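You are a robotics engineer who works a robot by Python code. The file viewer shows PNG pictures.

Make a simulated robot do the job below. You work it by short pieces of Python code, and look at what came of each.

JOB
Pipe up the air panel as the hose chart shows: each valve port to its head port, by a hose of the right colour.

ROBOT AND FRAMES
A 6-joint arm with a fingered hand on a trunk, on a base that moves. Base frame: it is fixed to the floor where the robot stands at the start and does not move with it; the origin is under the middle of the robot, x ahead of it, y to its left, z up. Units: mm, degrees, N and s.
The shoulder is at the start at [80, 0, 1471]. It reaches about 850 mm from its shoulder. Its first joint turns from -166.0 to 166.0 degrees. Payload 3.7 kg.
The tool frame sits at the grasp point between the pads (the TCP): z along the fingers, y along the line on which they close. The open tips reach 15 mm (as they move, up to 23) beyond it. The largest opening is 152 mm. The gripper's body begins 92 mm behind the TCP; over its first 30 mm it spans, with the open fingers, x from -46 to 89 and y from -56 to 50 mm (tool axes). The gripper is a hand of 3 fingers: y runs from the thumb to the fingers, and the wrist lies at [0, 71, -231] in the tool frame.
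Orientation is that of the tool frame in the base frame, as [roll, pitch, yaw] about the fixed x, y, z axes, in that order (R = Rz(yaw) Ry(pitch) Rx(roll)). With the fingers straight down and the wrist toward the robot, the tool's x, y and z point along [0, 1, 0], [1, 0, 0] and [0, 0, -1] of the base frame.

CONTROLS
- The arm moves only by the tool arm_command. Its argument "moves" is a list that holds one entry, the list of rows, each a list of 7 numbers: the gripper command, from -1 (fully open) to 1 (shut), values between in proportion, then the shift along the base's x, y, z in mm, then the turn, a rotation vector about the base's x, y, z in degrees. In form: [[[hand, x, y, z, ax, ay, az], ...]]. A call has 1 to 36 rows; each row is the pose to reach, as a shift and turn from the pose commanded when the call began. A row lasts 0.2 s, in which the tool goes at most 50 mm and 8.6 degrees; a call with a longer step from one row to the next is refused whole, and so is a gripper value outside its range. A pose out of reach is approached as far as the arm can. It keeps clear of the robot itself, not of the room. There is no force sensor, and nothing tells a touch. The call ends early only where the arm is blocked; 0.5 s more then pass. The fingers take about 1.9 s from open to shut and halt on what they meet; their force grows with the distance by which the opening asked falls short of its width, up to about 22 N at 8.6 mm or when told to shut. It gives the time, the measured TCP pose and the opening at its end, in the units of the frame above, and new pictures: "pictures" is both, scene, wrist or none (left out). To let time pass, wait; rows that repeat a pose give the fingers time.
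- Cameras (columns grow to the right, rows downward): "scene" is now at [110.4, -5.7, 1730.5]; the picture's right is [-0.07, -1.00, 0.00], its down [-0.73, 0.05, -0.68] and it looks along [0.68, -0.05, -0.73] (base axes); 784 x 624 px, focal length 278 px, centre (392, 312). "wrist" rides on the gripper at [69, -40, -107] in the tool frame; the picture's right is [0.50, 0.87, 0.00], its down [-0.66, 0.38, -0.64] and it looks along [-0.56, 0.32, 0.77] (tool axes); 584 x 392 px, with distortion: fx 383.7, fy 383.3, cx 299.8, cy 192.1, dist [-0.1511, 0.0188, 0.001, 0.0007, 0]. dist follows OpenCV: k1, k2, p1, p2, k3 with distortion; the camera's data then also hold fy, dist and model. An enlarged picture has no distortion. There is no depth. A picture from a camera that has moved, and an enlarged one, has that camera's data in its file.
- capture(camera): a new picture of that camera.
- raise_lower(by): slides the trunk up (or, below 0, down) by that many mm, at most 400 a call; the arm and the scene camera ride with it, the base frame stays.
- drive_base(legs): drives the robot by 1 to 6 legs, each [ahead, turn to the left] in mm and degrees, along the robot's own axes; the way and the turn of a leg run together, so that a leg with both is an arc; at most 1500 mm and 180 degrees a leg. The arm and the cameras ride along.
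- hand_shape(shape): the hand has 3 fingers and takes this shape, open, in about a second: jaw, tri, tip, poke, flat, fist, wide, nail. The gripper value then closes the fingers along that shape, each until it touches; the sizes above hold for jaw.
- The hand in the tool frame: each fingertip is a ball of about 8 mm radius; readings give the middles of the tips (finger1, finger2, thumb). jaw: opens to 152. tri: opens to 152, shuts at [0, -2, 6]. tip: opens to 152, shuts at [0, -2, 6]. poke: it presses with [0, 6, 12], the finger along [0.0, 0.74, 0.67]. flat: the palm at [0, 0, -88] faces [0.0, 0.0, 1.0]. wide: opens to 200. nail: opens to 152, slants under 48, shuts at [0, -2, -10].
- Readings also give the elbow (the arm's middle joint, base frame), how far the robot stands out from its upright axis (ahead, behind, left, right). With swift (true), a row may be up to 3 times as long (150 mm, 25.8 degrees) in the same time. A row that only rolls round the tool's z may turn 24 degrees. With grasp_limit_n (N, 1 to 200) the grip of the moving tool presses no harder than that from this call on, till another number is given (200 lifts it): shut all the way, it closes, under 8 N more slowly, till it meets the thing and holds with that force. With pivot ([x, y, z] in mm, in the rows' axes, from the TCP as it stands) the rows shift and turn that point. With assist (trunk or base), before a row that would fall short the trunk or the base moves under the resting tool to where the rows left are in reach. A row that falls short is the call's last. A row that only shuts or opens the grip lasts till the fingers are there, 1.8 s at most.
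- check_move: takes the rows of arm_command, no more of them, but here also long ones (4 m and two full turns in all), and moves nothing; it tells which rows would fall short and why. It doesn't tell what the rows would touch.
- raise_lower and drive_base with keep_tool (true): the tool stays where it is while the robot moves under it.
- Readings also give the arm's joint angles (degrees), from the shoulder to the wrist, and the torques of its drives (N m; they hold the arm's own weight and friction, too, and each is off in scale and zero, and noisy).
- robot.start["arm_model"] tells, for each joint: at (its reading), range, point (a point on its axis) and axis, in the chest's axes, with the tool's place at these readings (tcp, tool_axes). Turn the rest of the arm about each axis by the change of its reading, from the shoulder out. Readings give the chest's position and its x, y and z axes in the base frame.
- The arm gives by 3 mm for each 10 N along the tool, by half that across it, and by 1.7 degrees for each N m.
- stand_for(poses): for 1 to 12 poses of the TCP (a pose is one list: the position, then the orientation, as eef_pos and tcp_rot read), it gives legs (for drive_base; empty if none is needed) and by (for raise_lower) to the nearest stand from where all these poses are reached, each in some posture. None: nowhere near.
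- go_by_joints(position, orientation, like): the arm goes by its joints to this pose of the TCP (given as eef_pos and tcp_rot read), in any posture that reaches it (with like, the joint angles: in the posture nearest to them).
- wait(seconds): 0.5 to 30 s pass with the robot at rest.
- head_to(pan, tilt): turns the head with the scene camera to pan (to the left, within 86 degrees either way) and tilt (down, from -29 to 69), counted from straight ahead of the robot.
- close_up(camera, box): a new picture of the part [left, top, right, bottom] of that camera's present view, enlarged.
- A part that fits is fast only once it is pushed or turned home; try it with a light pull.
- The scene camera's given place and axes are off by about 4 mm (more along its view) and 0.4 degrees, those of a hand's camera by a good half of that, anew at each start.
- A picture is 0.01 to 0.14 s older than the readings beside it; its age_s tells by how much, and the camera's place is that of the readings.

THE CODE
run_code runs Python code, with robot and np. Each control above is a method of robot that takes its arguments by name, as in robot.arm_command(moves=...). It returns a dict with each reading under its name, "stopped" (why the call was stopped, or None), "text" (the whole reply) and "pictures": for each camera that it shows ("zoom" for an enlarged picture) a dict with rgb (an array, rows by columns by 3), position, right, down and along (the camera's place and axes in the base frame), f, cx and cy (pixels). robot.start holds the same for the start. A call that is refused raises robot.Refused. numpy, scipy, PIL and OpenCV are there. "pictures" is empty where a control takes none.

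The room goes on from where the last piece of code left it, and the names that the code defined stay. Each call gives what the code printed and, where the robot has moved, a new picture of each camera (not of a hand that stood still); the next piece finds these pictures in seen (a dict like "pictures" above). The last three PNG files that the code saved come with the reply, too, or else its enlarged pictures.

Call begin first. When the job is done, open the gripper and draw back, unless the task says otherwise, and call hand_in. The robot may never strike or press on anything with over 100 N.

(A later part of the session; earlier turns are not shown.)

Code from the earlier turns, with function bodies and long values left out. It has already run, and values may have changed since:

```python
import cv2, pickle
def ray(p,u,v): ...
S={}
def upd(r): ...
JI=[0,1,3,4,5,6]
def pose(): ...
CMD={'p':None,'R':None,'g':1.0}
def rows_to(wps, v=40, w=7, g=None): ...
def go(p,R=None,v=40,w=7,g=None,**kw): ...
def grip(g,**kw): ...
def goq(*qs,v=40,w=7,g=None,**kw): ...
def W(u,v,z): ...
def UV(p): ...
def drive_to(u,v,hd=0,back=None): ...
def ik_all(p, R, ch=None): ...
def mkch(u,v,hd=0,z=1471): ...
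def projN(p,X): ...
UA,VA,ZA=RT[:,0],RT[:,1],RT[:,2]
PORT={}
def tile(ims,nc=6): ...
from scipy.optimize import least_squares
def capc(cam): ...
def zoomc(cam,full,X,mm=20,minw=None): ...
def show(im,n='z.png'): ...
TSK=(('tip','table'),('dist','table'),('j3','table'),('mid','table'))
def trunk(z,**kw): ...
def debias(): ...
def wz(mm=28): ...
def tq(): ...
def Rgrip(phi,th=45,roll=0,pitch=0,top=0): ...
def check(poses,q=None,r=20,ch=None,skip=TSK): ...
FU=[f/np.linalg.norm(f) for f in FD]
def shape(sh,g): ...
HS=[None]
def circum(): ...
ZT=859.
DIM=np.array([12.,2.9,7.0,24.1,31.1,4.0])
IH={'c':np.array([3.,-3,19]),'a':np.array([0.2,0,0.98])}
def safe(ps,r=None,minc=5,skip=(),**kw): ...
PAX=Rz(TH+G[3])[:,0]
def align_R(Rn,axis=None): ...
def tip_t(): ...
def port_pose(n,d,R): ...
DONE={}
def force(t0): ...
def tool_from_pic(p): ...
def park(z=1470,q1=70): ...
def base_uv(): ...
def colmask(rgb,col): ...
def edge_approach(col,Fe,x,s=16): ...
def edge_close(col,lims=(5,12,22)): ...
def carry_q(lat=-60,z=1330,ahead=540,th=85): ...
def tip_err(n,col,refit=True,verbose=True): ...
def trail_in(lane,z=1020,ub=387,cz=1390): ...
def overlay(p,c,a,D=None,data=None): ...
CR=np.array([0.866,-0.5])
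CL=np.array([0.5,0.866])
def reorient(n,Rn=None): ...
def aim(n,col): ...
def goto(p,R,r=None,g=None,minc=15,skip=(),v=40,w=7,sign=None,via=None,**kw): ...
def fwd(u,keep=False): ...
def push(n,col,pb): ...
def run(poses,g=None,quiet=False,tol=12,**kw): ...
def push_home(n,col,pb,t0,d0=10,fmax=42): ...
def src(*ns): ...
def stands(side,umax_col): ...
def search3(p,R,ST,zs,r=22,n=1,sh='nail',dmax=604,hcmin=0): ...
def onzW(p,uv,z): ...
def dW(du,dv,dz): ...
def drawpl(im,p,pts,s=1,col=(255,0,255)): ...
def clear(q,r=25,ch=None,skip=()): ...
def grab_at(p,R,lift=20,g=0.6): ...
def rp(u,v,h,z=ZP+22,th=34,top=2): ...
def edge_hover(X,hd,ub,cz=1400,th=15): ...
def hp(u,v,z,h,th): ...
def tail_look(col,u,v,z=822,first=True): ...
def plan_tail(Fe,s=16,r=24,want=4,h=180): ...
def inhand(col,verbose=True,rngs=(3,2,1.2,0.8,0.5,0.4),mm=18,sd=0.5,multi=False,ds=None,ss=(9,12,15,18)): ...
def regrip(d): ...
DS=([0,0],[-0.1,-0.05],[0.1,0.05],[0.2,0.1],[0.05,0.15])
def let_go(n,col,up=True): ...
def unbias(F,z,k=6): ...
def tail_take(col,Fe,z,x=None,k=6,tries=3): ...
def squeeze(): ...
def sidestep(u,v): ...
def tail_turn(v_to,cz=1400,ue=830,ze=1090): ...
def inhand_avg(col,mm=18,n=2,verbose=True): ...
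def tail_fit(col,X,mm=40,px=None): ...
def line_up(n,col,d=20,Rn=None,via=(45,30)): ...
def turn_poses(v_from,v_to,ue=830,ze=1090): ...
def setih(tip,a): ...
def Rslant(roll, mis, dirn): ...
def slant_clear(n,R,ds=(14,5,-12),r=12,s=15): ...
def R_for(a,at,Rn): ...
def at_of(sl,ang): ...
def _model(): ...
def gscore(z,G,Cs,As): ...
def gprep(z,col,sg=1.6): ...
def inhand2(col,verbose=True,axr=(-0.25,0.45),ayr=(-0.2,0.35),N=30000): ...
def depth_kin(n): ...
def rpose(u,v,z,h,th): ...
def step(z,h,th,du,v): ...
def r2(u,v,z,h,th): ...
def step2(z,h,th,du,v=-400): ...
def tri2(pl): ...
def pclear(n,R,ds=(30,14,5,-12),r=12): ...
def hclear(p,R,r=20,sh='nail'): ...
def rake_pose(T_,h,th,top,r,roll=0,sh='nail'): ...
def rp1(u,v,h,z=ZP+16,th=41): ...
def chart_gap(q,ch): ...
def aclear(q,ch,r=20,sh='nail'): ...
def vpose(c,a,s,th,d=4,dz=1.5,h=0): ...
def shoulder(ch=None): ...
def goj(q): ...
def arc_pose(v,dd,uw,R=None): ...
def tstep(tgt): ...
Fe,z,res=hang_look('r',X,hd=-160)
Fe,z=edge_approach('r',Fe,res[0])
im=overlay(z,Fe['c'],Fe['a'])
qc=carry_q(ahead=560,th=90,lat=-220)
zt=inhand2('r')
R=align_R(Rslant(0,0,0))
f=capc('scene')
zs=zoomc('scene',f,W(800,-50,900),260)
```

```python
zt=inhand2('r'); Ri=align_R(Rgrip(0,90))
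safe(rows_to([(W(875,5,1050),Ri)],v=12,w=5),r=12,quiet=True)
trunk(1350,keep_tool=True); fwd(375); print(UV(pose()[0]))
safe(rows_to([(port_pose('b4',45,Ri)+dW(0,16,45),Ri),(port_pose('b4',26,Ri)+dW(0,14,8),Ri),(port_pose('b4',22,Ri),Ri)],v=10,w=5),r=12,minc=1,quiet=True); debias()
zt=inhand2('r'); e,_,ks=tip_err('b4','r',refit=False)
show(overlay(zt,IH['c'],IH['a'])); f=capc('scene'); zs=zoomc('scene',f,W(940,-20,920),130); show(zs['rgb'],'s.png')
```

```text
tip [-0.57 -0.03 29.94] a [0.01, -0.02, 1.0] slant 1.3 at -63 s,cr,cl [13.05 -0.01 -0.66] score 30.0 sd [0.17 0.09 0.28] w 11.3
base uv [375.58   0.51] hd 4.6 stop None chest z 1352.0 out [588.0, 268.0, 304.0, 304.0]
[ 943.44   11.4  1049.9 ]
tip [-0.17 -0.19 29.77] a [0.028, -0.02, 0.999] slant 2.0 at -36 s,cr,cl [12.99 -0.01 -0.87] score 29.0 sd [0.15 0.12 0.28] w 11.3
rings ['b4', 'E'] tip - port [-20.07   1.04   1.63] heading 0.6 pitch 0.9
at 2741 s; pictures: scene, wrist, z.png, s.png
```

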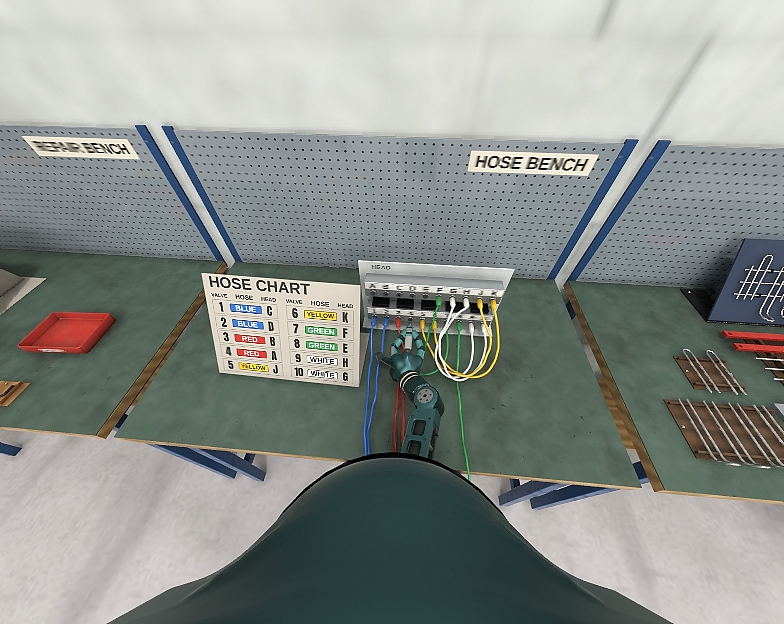

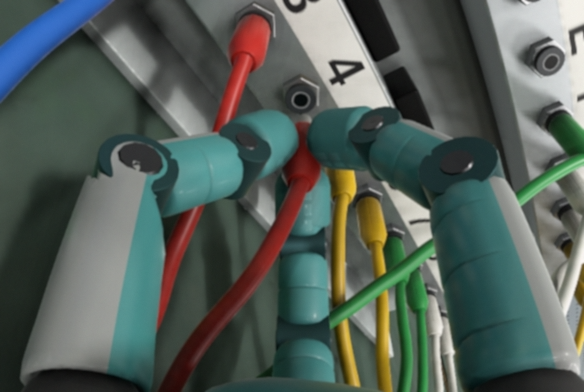

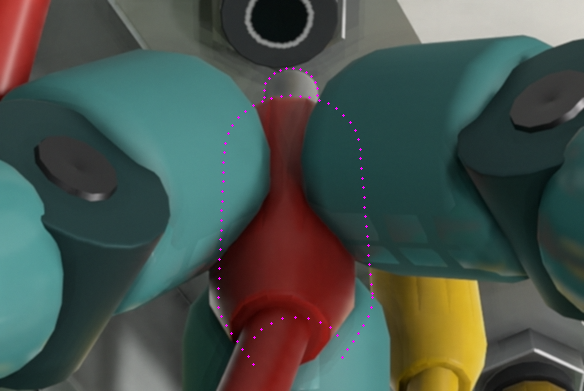

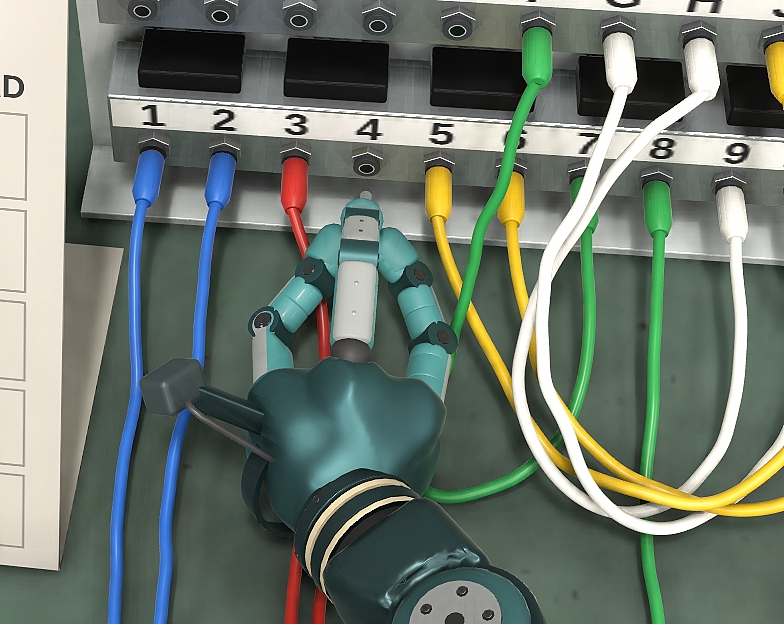

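```python
c_old,a_old=IH['c'].copy(),IH['a'].copy()
zt=inhand_avg('r',n=2); im1=overlay(zt,IH['c'],IH['a'])
Fh,zt=inhand('r',multi=True,ds=DS,ss=(11,13,15),verbose='all'); show(tile([im1,overlay(zt,IH['c'],IH['a'])],2)); print(S['fingertips'],circum())
```

```text
avg tip [-0.17  0.06 30.09] a [0.029, -0.009, 1.0] scores [42, 41, 40, 40, 39] spread [0.12 0.09 0.21]
[-0.2  0.2 30.2] [0.03 0.   1.  ] 30 [10, 0, 7, 3, 3, 0]
[-0.3  0.3 30.5] [0.03 0.   1.  ] 30 [10, 1, 5, 3, 4, 0]
[-0.7  0.5 31.3] [0.03 0.04 1.  ] 28 [10, 1, 0, 4, 7, 0]
[-0.7  0.5 31.3] [0.03 0.03 1.  ] 28 [10, 1, 0, 4, 7, 0]
[ 3.8  3.6 32.7] [0.15 0.09 0.98] 26 [3, 1, 2, 1, 10, 0]
[-0.6  0.4 31.1] [0.01 0.01 1.  ] 26 [11, 0, 1, 2, 3, 0]
in hand tip [-0.23  0.23 30.24] a [0.03, 0.0, 1.0] s 13.4 w 11.3 cc [-0.42  1.07] 30 [10, 0, 7, 3, 3, 0]
[[10.7, 6.3, 5.0], [-11.3, 6.8, 4.5], [0.3, -11.2, 4.9]] (array([-0.42,  1.07]), np.float64(12.292232092487584), np.float64(4.8))
at 2750 s; pictures: z.png
```

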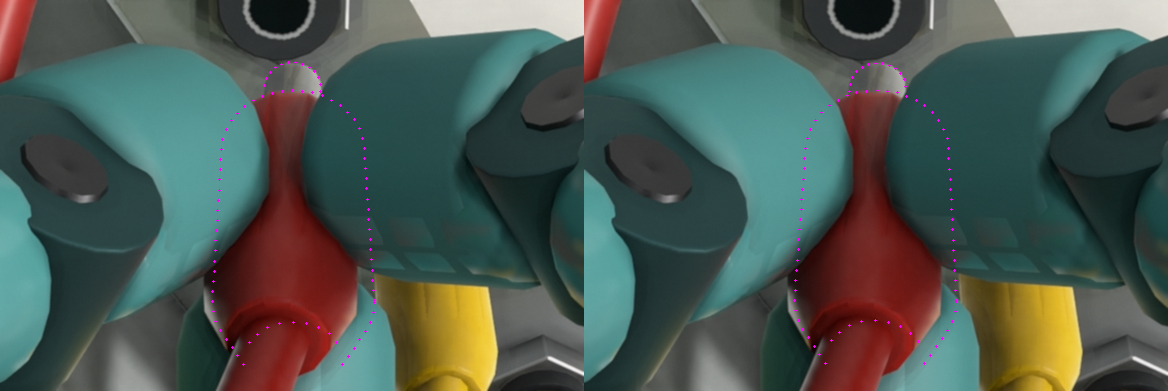

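```python
print(DIM); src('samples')
def circ_px(zt,c,a,s,r):
    e1=np.cross(a,[0,1,0]); e1/=np.linalg.norm(e1); e2=np.cross(a,e1); t=np.linspace(0,2*np.pi,120)
    return projN(zt,c-a*s+r*(np.outer(np.cos(t),e1)+np.outer(np.sin(t),e2)))
```

```text
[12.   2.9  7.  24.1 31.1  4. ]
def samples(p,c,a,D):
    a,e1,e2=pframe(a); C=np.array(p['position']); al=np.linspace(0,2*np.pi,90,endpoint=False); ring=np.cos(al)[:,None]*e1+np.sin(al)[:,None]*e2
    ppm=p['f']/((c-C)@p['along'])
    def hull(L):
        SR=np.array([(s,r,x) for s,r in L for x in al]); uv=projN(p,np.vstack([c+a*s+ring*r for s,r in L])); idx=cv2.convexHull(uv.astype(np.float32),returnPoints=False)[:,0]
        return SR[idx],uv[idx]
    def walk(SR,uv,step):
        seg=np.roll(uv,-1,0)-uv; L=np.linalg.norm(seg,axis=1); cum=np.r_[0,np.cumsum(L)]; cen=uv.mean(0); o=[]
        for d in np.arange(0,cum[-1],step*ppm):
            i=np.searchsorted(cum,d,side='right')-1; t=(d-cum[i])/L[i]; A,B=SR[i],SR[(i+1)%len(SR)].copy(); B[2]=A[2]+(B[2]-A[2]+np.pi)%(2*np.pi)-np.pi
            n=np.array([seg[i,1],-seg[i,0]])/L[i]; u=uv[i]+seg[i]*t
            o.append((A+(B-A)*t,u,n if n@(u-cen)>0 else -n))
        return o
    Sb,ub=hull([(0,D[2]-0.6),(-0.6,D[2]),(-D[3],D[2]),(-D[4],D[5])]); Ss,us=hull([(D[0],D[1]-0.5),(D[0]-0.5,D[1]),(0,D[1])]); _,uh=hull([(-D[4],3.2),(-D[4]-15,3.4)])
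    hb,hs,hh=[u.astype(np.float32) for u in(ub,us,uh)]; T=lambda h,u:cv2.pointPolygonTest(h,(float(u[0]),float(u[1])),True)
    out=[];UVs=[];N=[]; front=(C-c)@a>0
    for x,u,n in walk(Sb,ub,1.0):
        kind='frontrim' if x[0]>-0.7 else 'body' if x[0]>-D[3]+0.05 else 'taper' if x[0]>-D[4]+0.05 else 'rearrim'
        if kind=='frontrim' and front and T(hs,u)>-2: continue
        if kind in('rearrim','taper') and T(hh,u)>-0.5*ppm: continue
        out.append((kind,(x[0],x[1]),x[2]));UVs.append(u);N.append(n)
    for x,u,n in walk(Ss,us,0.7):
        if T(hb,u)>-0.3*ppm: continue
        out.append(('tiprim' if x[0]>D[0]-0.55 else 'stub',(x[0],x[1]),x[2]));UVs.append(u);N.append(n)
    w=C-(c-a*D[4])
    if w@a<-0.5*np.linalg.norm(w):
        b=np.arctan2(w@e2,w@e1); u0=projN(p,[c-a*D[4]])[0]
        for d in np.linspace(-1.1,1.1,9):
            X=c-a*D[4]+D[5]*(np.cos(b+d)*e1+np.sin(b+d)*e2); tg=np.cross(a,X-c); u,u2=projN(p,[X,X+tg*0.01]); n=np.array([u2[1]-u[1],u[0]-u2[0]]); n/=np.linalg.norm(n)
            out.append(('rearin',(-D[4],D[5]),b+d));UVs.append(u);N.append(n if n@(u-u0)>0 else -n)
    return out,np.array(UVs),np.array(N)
at 2750 s; pictures: none, as the robot has not moved
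```

```python
def manfit(zt,stub=None,front=None,sh=None,rear=None):
    cx,_,cz=circum()
    def mk(x_):
        a=np.array([x_[3],x_[4],1.]); a/=np.linalg.norm(a); return x_[:3],a
    def rs(x_):
        c,a=mk(x_); o=[]
        if stub: u=np.r_[circ_px(zt,c,a,-12,2.4),circ_px(zt,c,a,-11.5,2.9)]; o+=[u[:,0].min()-stub[0],u[:,0].max()-stub[1],u[:,1].min()-stub[2]]
        if front: u=np.r_[circ_px(zt,c,a,0,6.4),circ_px(zt,c,a,0.6,7)]; o+=[u[:,1].min()-front]
        if sh: u=circ_px(zt,c,a,24.1,7); o+=[u[:,0].min()-sh[0],u[:,0].max()-sh[1]]
        if rear: u=circ_px(zt,c,a,31.1,4.2); o+=[0.6*(u[:,0].min()-rear[0]),0.6*(u[:,0].max()-rear[1]),0.6*(u[:,1].min()-rear[2])]
        xx=(c+a*(cz-c[2])/a[2])[:2]-cx; o+=[2*xx@CR/0.6,2*xx@CL/1.0]
        return np.array(o)
    r=least_squares(rs,np.r_[IH['c'],IH['a'][:2]]); c,a=mk(r.x); print('res',np.round(r.fun,1),'tip',c+12*a,'a',np.round(a,3),'s',(c[2]-cz)/a[2]); return c,a
c_,a_=manfit(zt,stub=(266,322,62),front=93,sh=(204,357),rear=(226,331,303)); show(overlay(zt,c_,a_))
```

```text
res [ 0.6 -0.5  2.8 -4.4 -2.8  3.9  1.1 -2.   1.7 -2.5 -3.3] tip [-1.31  0.99 32.06] a [0.02 0.04 1.  ] s 15.287649216339299
at 2750 s; pictures: z.png
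```

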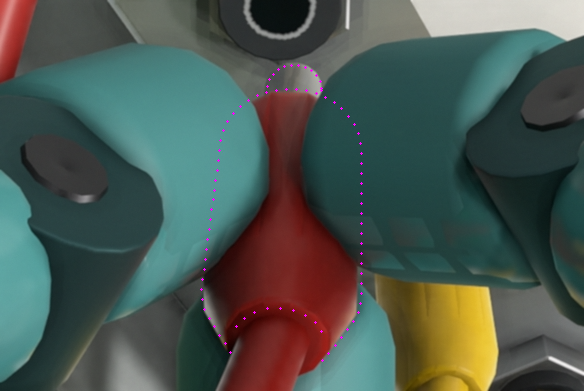

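```python
tp_=0.75*(c_+12*a_)+0.25*tip_t(); IH['a']=a_; IH['c']=tp_-12*a_
reorient('b4'); pb=aim('b4','r')
go(pb-PAX*3,CMD['R'],v=3,quiet=True)
f=capc('scene'); zs=zoomc('scene',f,PORT['b4'],20); c0=projN(zs,[PORT['b4']])[0].astype(int); im=zs['rgb'][max(0,c0[1]-70):c0[1]+70,c0[0]-90:c0[0]+90]
show(tile([cv2.resize(im,(584,454),interpolation=cv2.INTER_CUBIC),cv2.resize(wz(16)['rgb'],(584,454))],2))
```

```text
rings ['b4', 'E'] tip - port [-12.79  -0.22  -1.8 ] heading -0.3 pitch -0.2
rings ['b4', 'E'] tip - port [-12.46   0.09   0.11] heading -0.4 pitch -0.3
at 2759 s; pictures: scene, wrist, z.png
```

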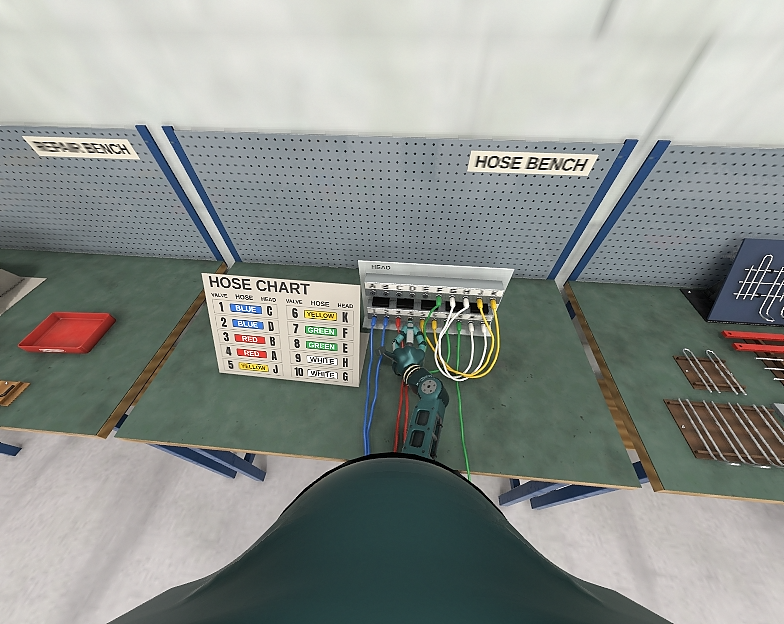

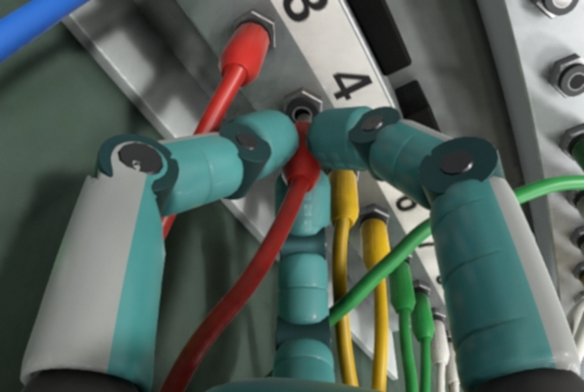

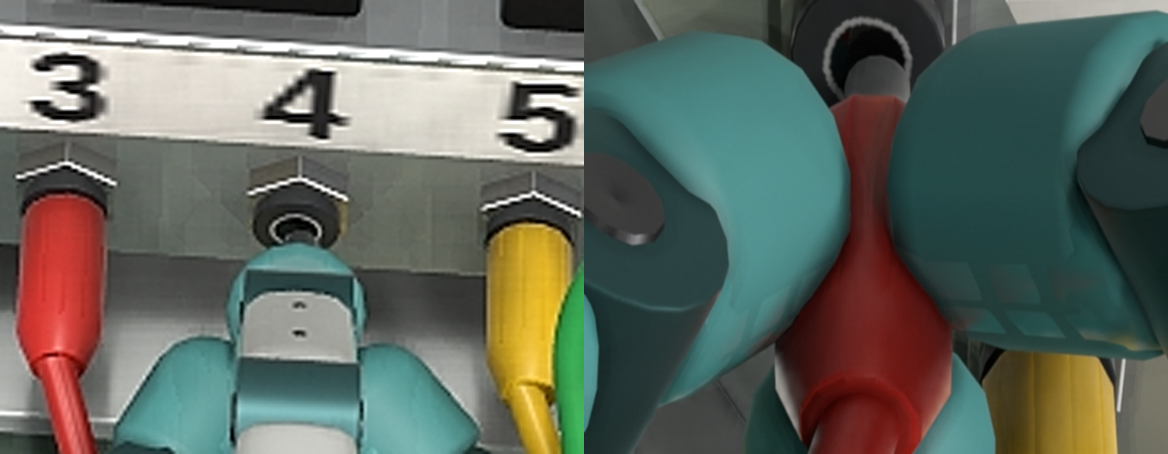

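```python
pb=pb+dW(0,0.8,-0.4)
ok,im=push('b4','r',pb); print(ok, depth_kin('b4'))
show(im)
```

```text
entry [(0, -1.9), (3, -3.2), (6, -6.5)] tip [ 1.35 -0.31  0.03] F [-6.53  0.47  0.21]
NOT ENTERED
False -8.060606862865447
at 2768 s; pictures: scene, wrist, z.png
```

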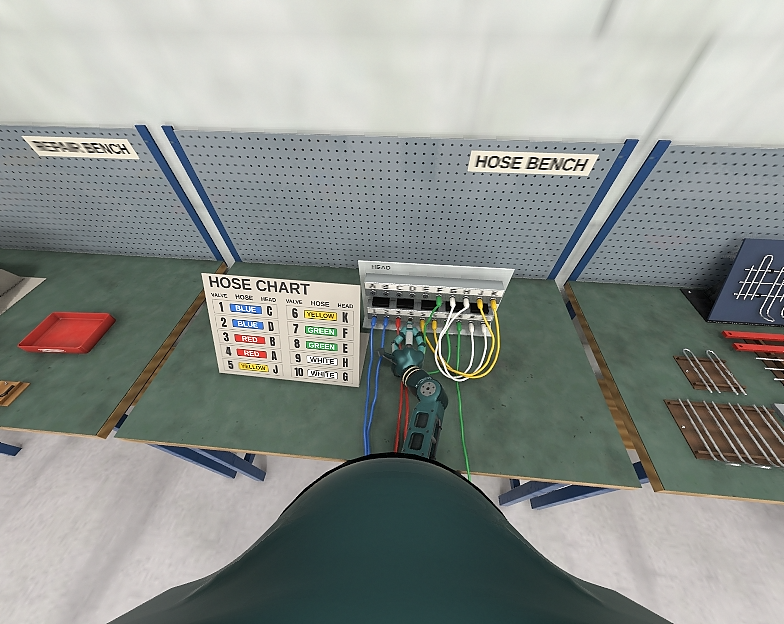

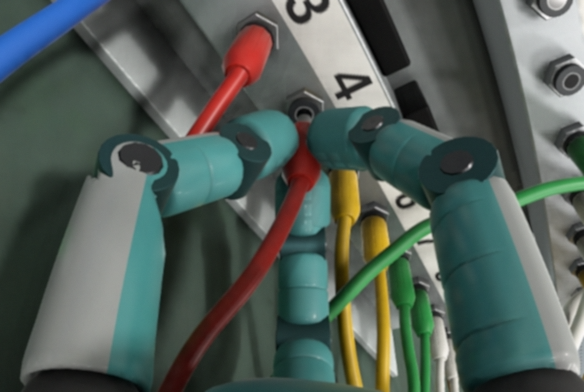

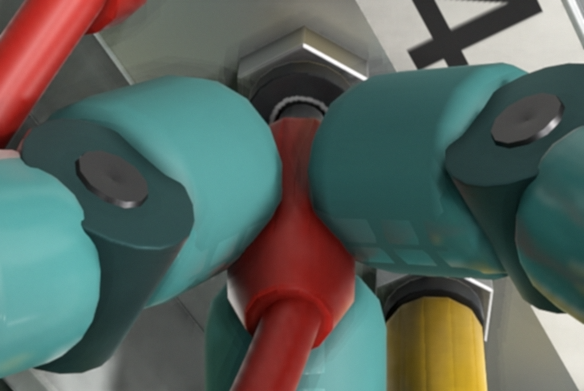

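```python
R=CMD['R']; go(pb-PAX*3,R,v=3,quiet=True); t0=np.array(S['joint torques']); ims=[]
for d in(0,3,6,9,12):
    go(pb+PAX*d,R,v=1.5,quiet=True); Fo=force(t0); e,_,ks=tip_err('b4','r',refit=False,verbose=False); print(d,Fo,UV(e),ks,round(depth_kin('b4'),1))
    if d>=6: ims.append(cv2.resize(wz(16)['rgb'],None,fx=0.66,fy=0.66))
    if Fo[0]<-11.5: break
show(tile(ims,3))
```

```text
0 [-2.74 -0.04  0.6 ] [-2.51  0.27 -1.47] [] -2.9
3 [-1.29 -0.83  0.8 ] [ 0.06  0.39 -0.49] [] -0.5
6 [-8.05 -1.36  2.21] [ 2.8   0.43 -0.77] [] 1.9
9 [-10.15  -0.63   2.37] [ 5.1   0.33 -0.86] [] 4.0
12 [-14.62  -0.88   1.48] [ 6.38  0.28 -0.4 ] [] 6.0
at 2777 s; pictures: scene, wrist, z.png
```

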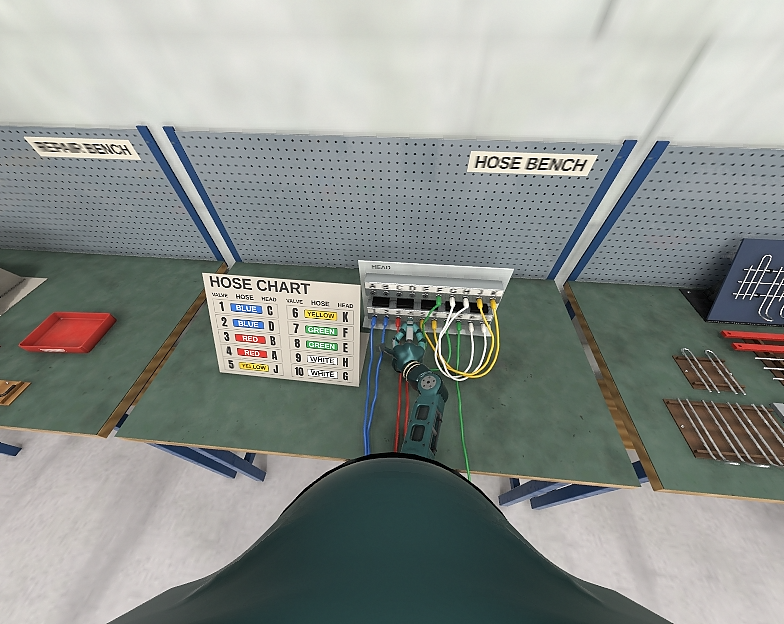

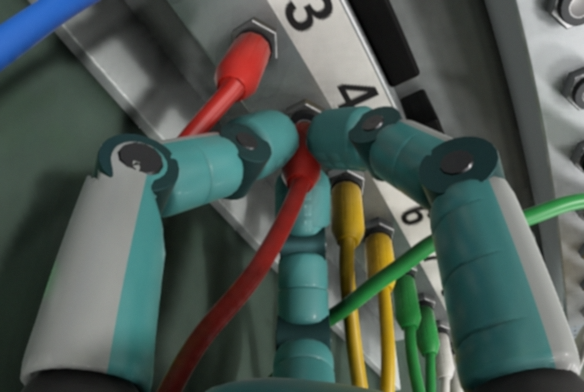

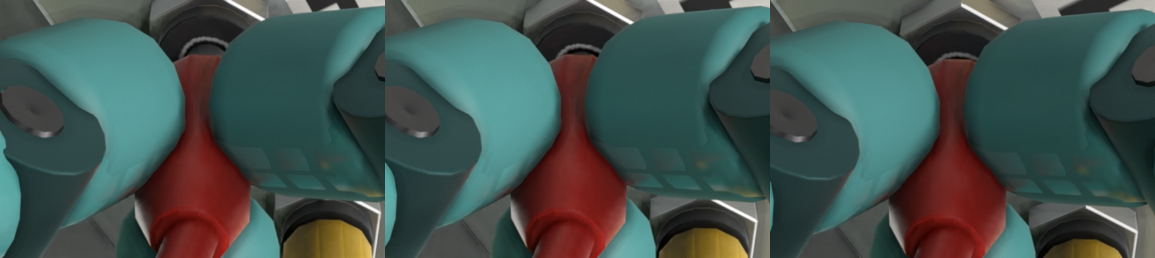

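```python
ok,im=push_home('b4','r',pb,t0,d0=15,fmax=34); print(ok); show(im)
```

```text
push [(15, -18, 6.5), (18, -18, 9.9), (21, -19, 12.0), (24, -27, 12.4)]
pull F [ 7.09 -1.07 -2.24] tip [9.75 0.6  0.74]
True
at 2781 s; pictures: scene, wrist, z.png
```

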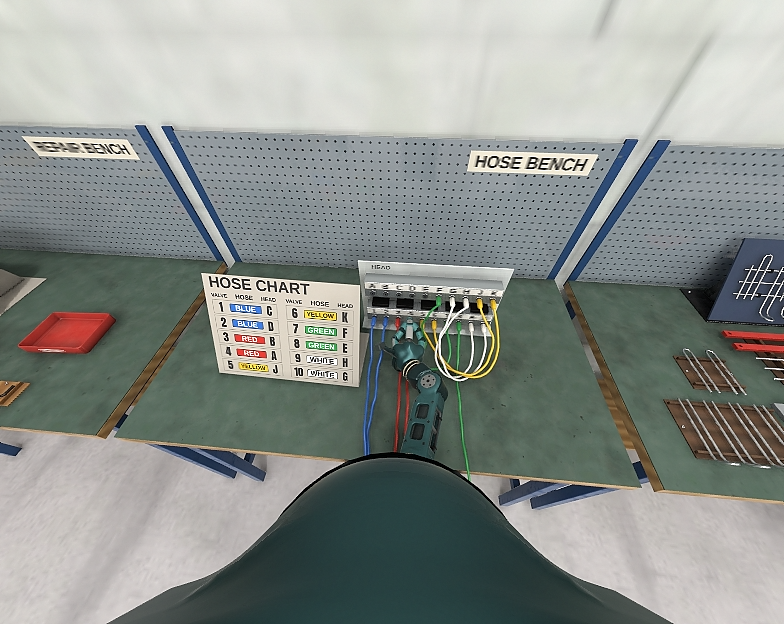

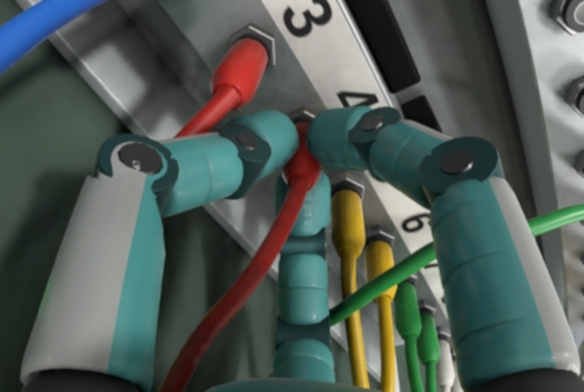

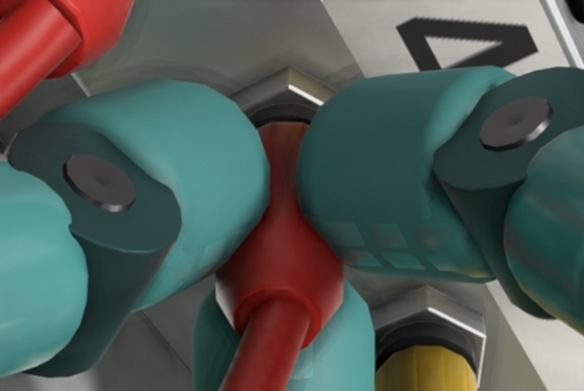

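```python
DONE['b4']='r'; grip(0.65,quiet=True)
pA=CMD['p'].copy(); R=CMD['R']
go(pA+dW(-28,1,3),R,v=7,quiet=True); z=zoomc('wrist',capc('wrist'),PORT['b4']-PAX*12+VA*5,40)
ps=rows_to([(pA+dW(-90,6,25),R),(pA+dW(-125,8,78),R),(pA+dW(-125,8,150),R)],v=10)
print(check(ps,r=22)); safe(ps,r=22,minc=1,quiet=True); debias()
show(overlay(z,PORT['b4'],PAX))
park(1478,60); fwd(200)
f=capc('scene'); zs=zoomc('scene',f,W(800,-30,880),280); show(zs['rgb'],'s.png')
```

```text
{'q': [22, -10, 132, 53, -74, 21], 'margin': 15.3, 'err': 0.0, 'clear': (27.6, 'body', 'table'), 'jump': 2.7}
base uv [200.12 -12.38] hd 4.2 stop None chest z 1479.7 out [370.0, 268.0, 304.0, 464.0]
at 2798 s; pictures: scene, wrist, z.png, s.png
```

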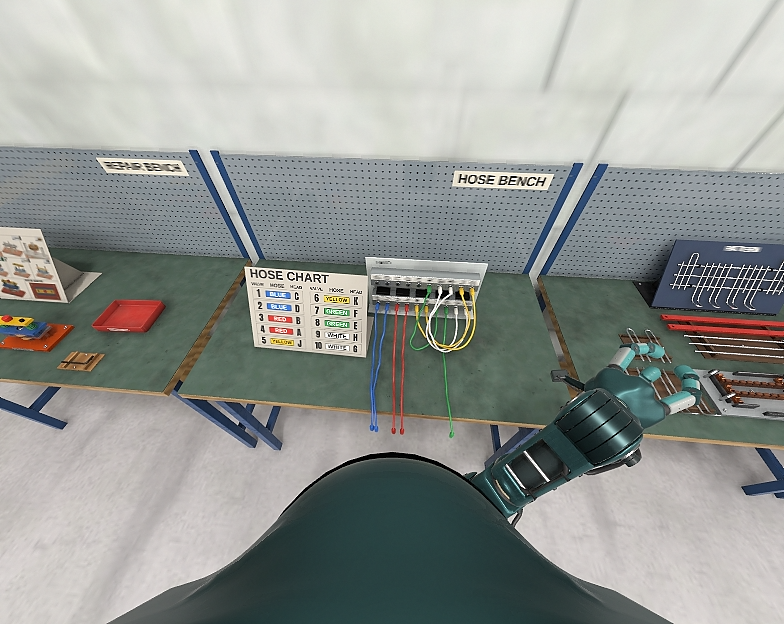

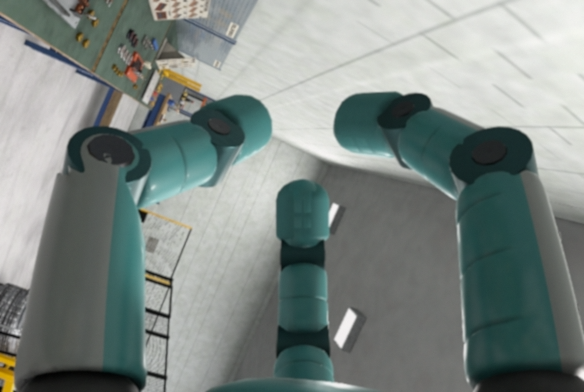

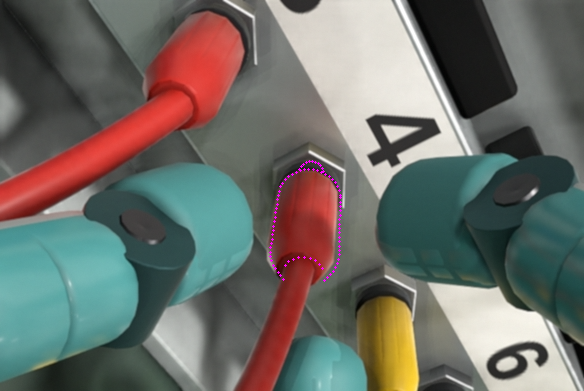

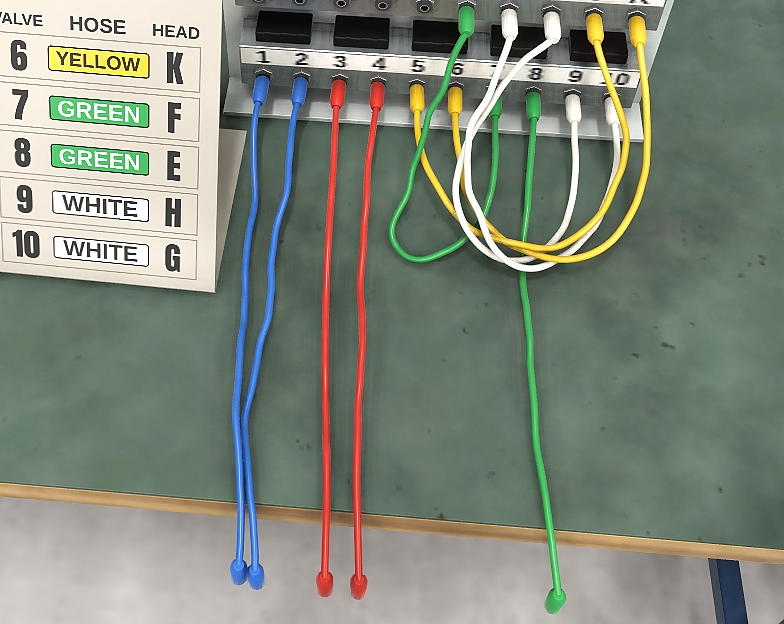

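```python
for nm_,pts in (('blue1',[(246,230),(241,300),(237,360),(237,430),(240,505)]),('blue2',[(274,230),(270,300),(255,360),(246,430),(252,507)]),('red3',[(329,230),(326,300),(325,400),(327,515)]),('red4',[(363,230),(363,300),(360,400),(358,518)]),('green',[(533,400),(547,535)])):
    print(nm_,[np.round(onzW(zs,p_,862)[:2]).tolist() for p_ in pts])
def plough(u,v,z,top,th=-13,r=45.5,h=0):
    R=Rgrip(h,th,top=top); return W(u,v,z)-R@(FU[top]*r+[0,0,6.]),R
for top in(0,1,2):
  for ub,cz in((275,1478),(275,1400),(330,1440)):
    ch=mkch(ub,-7,4,cz); o=[]
    for u,v in((780,95),(610,150),(780,15),(610,-60)):
        p,R=plough(u,v,ZT+11,top); HS[0]='tri'; o.append([(np.round(q[JI]).astype(int).tolist(),clear(q,45,ch,TSK)) for q in ik_all(p,R,ch) if q[1]>-18 and q[5]<0 and abs(q[0])<100]); HS[0]=None
    print(top,ub,cz,o)
```

```text
blue1 [[890.0, 114.0], [814.0, 109.0], [754.0, 105.0], [690.0, 96.0], [628.0, 86.0]]
blue2 [[892.0, 88.0], [816.0, 83.0], [755.0, 89.0], [691.0, 89.0], [627.0, 76.0]]
red3 [[896.0, 36.0], [820.0, 32.0], [723.0, 25.0], [626.0, 16.0]]
red4 [[899.0, 3.0], [823.0, -1.0], [726.0, -4.0], [625.0, -9.0]]
green [[738.0, -151.0], [625.0, -157.0]]
0 275 1478 [[([0, 39, 30, 37, -99, 64], (33.7, 'j2', 'chart'))], [([-13, 3, 87, 45, -108, 88], (42.2, 'j2', 'table'))], [([9, 39, 29, 32, -104, 56], (42.2, 'j2', 'table'))], []]
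0 275 1400 [[], [], [], []]
0 330 1440 [[], [([-16, -7, 105, 48, -111, 98], (42.2, 'j2', 'table'))], [], []]
1 275 1478 [[], [], [([-5, 42, 23, -29, -103, -51], (42.2, 'j2', 'table'))], []]
1 275 1400 [[], [], [], []]
1 330 1440 [[], [], [], []]
2 275 1478 [[([-11, 14, 78, -7, -65, -164], (33.7, 'j2', 'chart'))], [([-34, -9, 104, -17, -74, -141], (42.2, 'j2', 'table'))], [], [([21, -16, 111, 8, -69, 162], (42.2, 'j2', 'table'))]]
2 275 1400 [[([-11, 14, 94, -7, -82, -166], (33.7, 'j2', 'chart'))], [([-34, -7, 120, -16, -91, -146], (42.2, 'j2', 'table'))], [], [([21, -15, 127, 8, -86, 165], (42.2, 'j2', 'table'))]]
2 330 1440 [[([-13, 5, 98, -8, -77, -163], (33.7, 'j2', 'chart'))], [([-43, -15, 118, -20, -84, -134], (42.2, 'j2', 'table'))], [], []]
at 2798 s; pictures: none, as the robot has not moved
```

```python
fwd(275); shape('tri',0.0); debias(); print(S['fingertips'])
p,R=plough(803,95.5,ZT+11,2)
goto(p+dW(-30,0,110),R,quiet=True,minc=15); debias()
safe(rows_to([(p+dW(0,0,22),R)],v=12),r=45,minc=10,quiet=True); debias()
w=capc('wrist'); zw=zoomc('wrist',w,W(800,96,862),45); im=zw['rgb'].copy()
pp,RR=tool_from_pic(zw); tp_=pp+RR@np.array(S['fingertips'][2]); print(UV(tp_))
for X_ in(np.r_[tp_[:2],862],): cv2.circle(im,tuple(projN(zw,[X_])[0].astype(int).tolist()),4,(255,0,255),-1)
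show(im)
```

```text
base uv [274.55  -5.22] hd 4.9 stop None chest z 1478.6 out [370.0, 268.0, 304.0, 464.0]
[[39.5, 23.3, 7.9], [-40.1, 22.8, 6.1], [0.3, -45.4, 7.3]]
[803.98  93.85 889.43]
at 2811 s; pictures: scene, wrist, z.png
```

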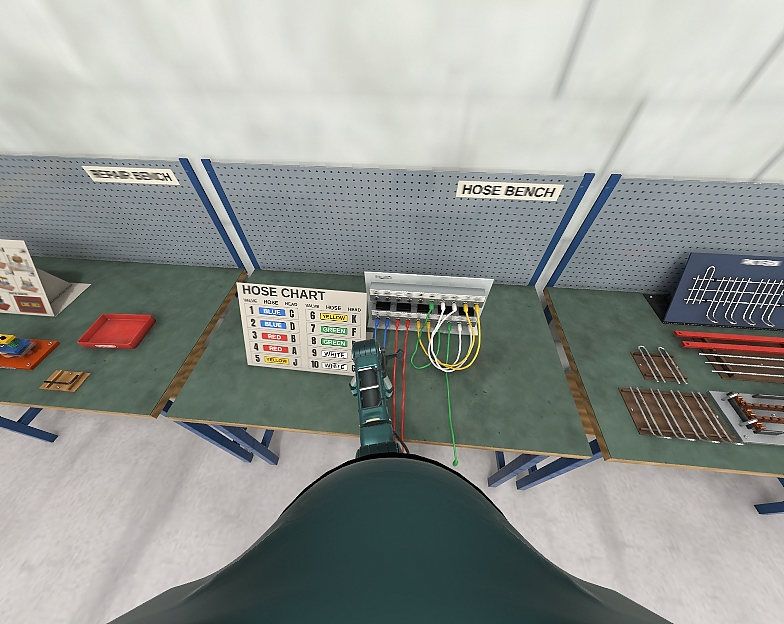

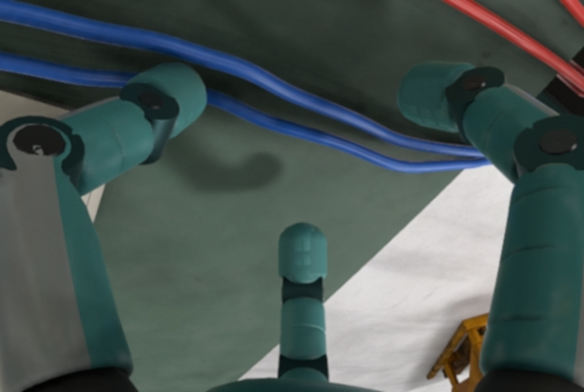

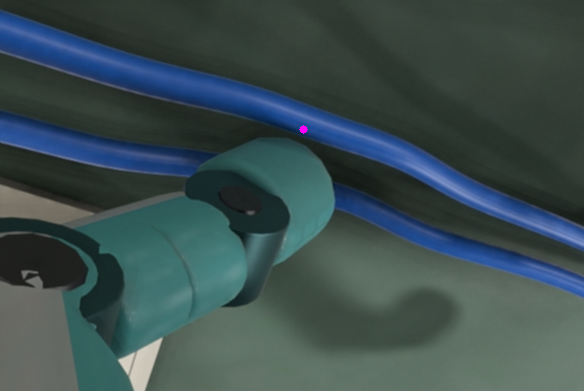

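```python
def hose_line(p,col,rows,x0):
    m=colmask(p['rgb'],col); out=[]
    for yy in rows:
        xs=np.nonzero(m[yy])[0]; runs=np.split(xs,np.nonzero(np.diff(xs)>1)[0]+1); cs=[r_x.mean() for r_x in runs if len(r_x)>2]
        x0=min(cs,key=lambda c_:abs(c_-x0)); out.append((x0,yy))
    return out
def tri_curve(p1,L1,p2,uv):
    o,d=ray(p2,*uv); d=d/np.linalg.norm(d); ts=np.linspace(60,330,541); Xs=o+np.outer(ts,d); U=projN(p1,Xs); L=np.array(L1,float)
    e=np.abs(U[:,0]-np.interp(U[:,1],L[:,1],L[:,0])); e[(U[:,1]<L[0,1])|(U[:,1]>L[-1,1])]=1e9; return np.round(UV(Xs[e.argmin()]),1)
Lb1=hose_line(zs,'b',range(200,390,5),250); Lb2=hose_line(zs,'b',range(200,390,5),281)
print('blue2',[tri_curve(zs,Lb2,zw,uv).tolist() for uv in((20,37),(150,82),(303,122),(420,167),(560,230))])
print('blue1',[tri_curve(zs,Lb1,zw,uv).tolist() for uv in((20,130),(150,158),(350,203),(450,245),(560,272))])
```

```text
blue2 [[851.7, 83.6, 891.3], [833.8, 83.5, 889.6], [808.4, 80.4, 887.9], [783.8, 80.0, 887.6], [738.1, 86.4, 876.4]]
blue1 [[854.0, 108.8, 877.5], [832.3, 107.2, 874.6], [789.7, 102.7, 871.8], [762.5, 102.5, 875.1], [727.2, 100.0, 873.2]]
at 2811 s; pictures: none, as the robot has not moved
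```

```python
def pl_path(pts,top=2,h=0,v=7):
    ps=rows_to([plough(*a_,top,h=h) for a_ in pts],v=v); ck=check(ps,r=45); print(ck)
    if ck['err']>1 or ck['clear'][0]<8: raise RuntimeError('path')
    t0=np.array(S['joint torques']); run(ps,quiet=True); print(np.array(S['joint torques'])-t0)
zt_=ZT+15.5
pl_path([(803,93.5,ZT+33),(803,93.5,zt_)],v=4); pp,RR=pose(); print(UV(pp+RR@np.array(S['fingertips'][2]))); ims=[capc('wrist')['rgb']]
pl_path([(740,98,zt_),(690,104,zt_),(640,104,zt_),(616,102,zt_-2),(614,104,zt_-8)]); ims.append(capc('wrist')['rgb'])
show(tile(ims,2))
```

```text
{'q': [-9, 17, 73, -7, -64, -165], 'margin': 6.7, 'err': 0.0, 'clear': (25.7, 'j2', 'chart'), 'jump': 0.9}
[ 0.18  0.32 -0.14  0.05  0.08  0.1   0.01]
[801.81  93.91 872.95]
{'q': [-23, -13, 107, -13, -71, -150], 'margin': 7.5, 'err': 0.0, 'clear': (27.5, 'j2', 'chart'), 'jump': 1.7}
[-0.02 -8.02  0.13 -0.74 -0.03 -0.09 -0.01]
at 2820 s; pictures: scene, wrist, z.png
```

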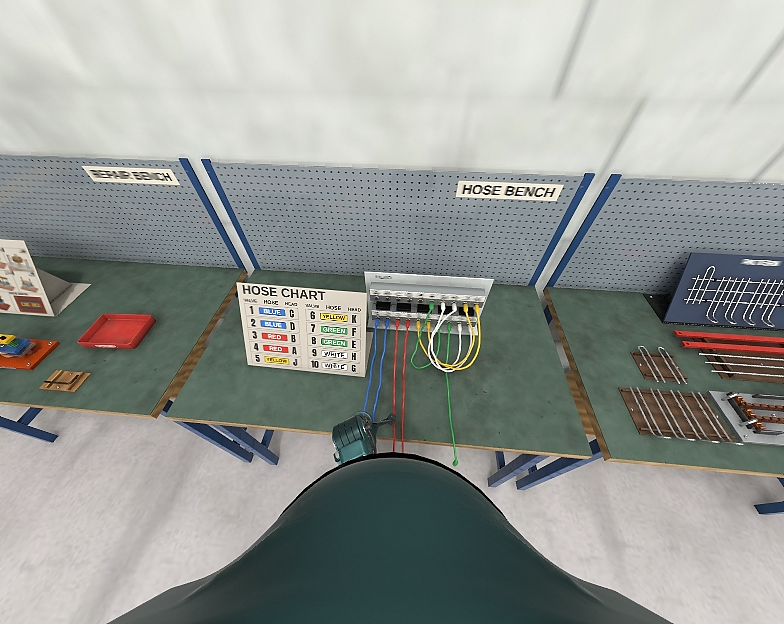

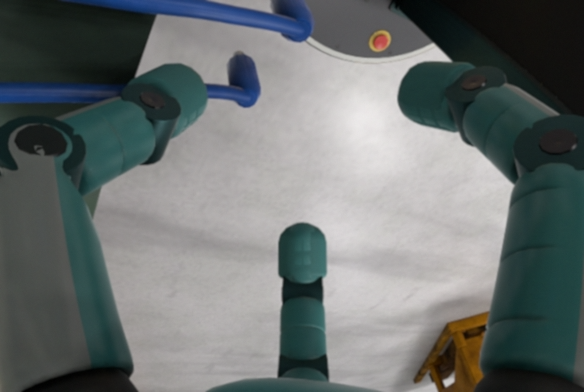

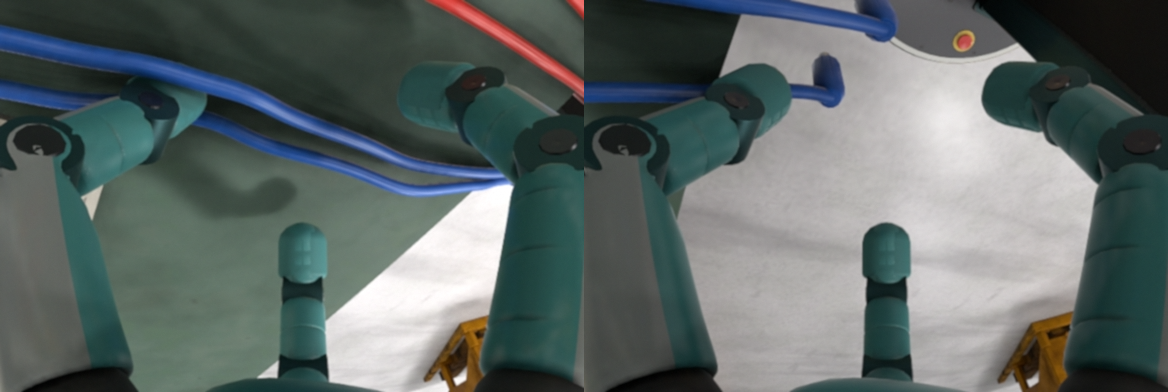

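```python
pl_path([(613,104,zt_-14),(613,152,zt_-14),(613,143,zt_-12),(612,140,zt_+30)]); im1=capc('wrist')['rgb']
p,R=plough(803,15,ZT+45,2,h=-38)
ps=rows_to([(CMD['p']+[0,0,30],CMD['R']),(p+[0,0,25],R),(p,R)],v=20,w=5); print(check(ps,r=45)); safe(ps,r=45,quiet=True); debias()
zw=zoomc('wrist',capc('wrist'),W(800,15,862),55); im=zw['rgb'].copy()
for X_ in(W(803,15,862),): cv2.circle(im,tuple(projN(zw,[X_])[0].astype(int).tolist()),4,(0,255,255),-1)
show(tile([im1,im],2))
```

```text
{'q': [-31, -10, 112, -16, -81, -145], 'margin': 22.2, 'err': 0.0, 'clear': (32.6, 'j2', 'table'), 'jump': 1.6}
[ 0.09  1.7  -0.16  0.44 -0.08 -0.15  0.02]
{'q': [-3, 18, 79, -19, -78, -133], 'margin': 25.0, 'err': 0.0, 'clear': (67.9, 'dist', 'chart'), 'jump': 4.3}
at 2828 s; pictures: scene, wrist, z.png
```

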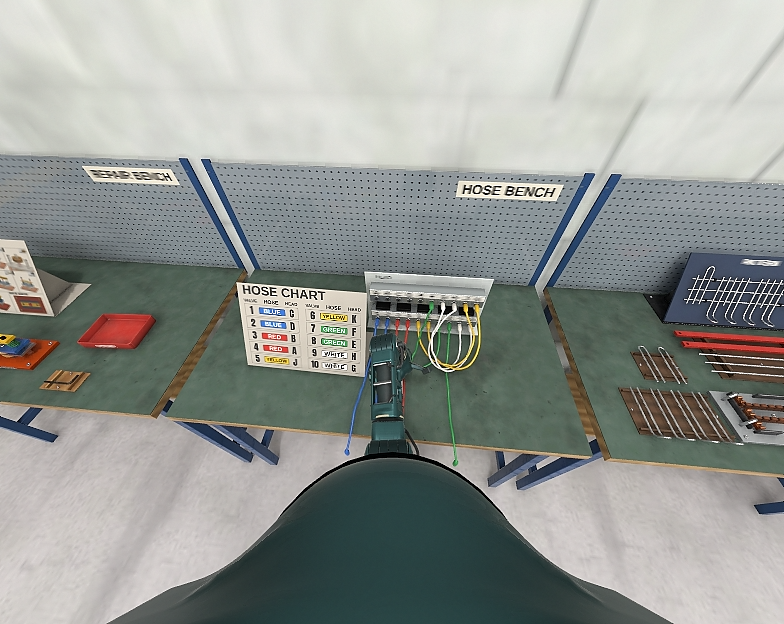

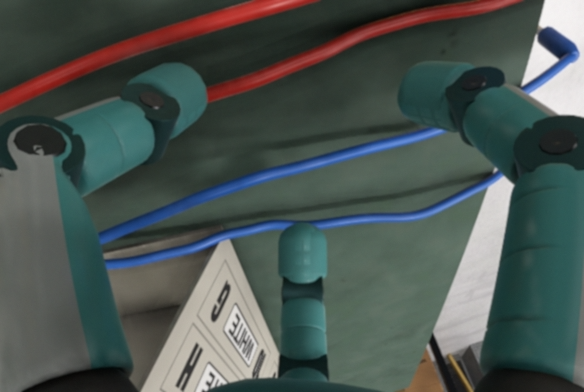

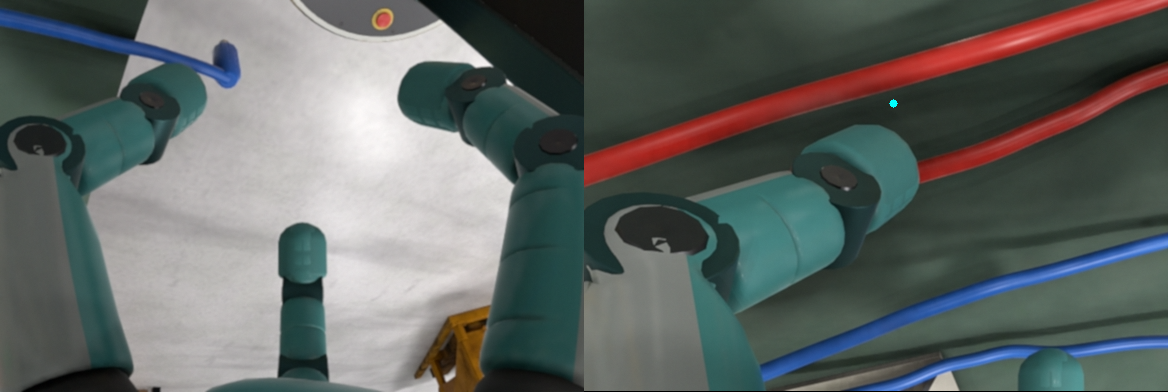

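```python
pl_path([(760,12,ZT+55),(660,6,ZT+45),(660,6,zt_)],h=-38,v=8); im1=capc('wrist')['rgb']
pl_path([(635,2,zt_),(614,-2,zt_-2),(612,-3,zt_-13),(612,-66,zt_-13),(612,-57,zt_-11),(610,-55,zt_+60)],h=-38); im2=capc('wrist')['rgb']
go(CMD['p']+dW(40,0,90),CMD['R'],v=20,quiet=True)
park(1478,60); 
f=capc('scene'); zs=zoomc('scene',f,W(760,0,870),280); show(zs['rgb'],'s.png'); show(tile([im1,im2],2))
```

```text
{'q': [-5, -7, 103, -20, -78, -131], 'margin': 30.5, 'err': 0.0, 'clear': (46.6, 'j2', 'table'), 'jump': 2.3}
[-0.74 -7.51 -0.08  0.22 -0.07  0.    0.06]
{'q': [10, -15, 123, -14, -86, -149], 'margin': 23.3, 'err': 0.0, 'clear': (33.6, 'j2', 'table'), 'jump': 2.0}
[-0.06 -1.01  0.23 -0.24  0.13 -0.11 -0.04]
at 2849 s; pictures: scene, wrist, s.png, z.png
```

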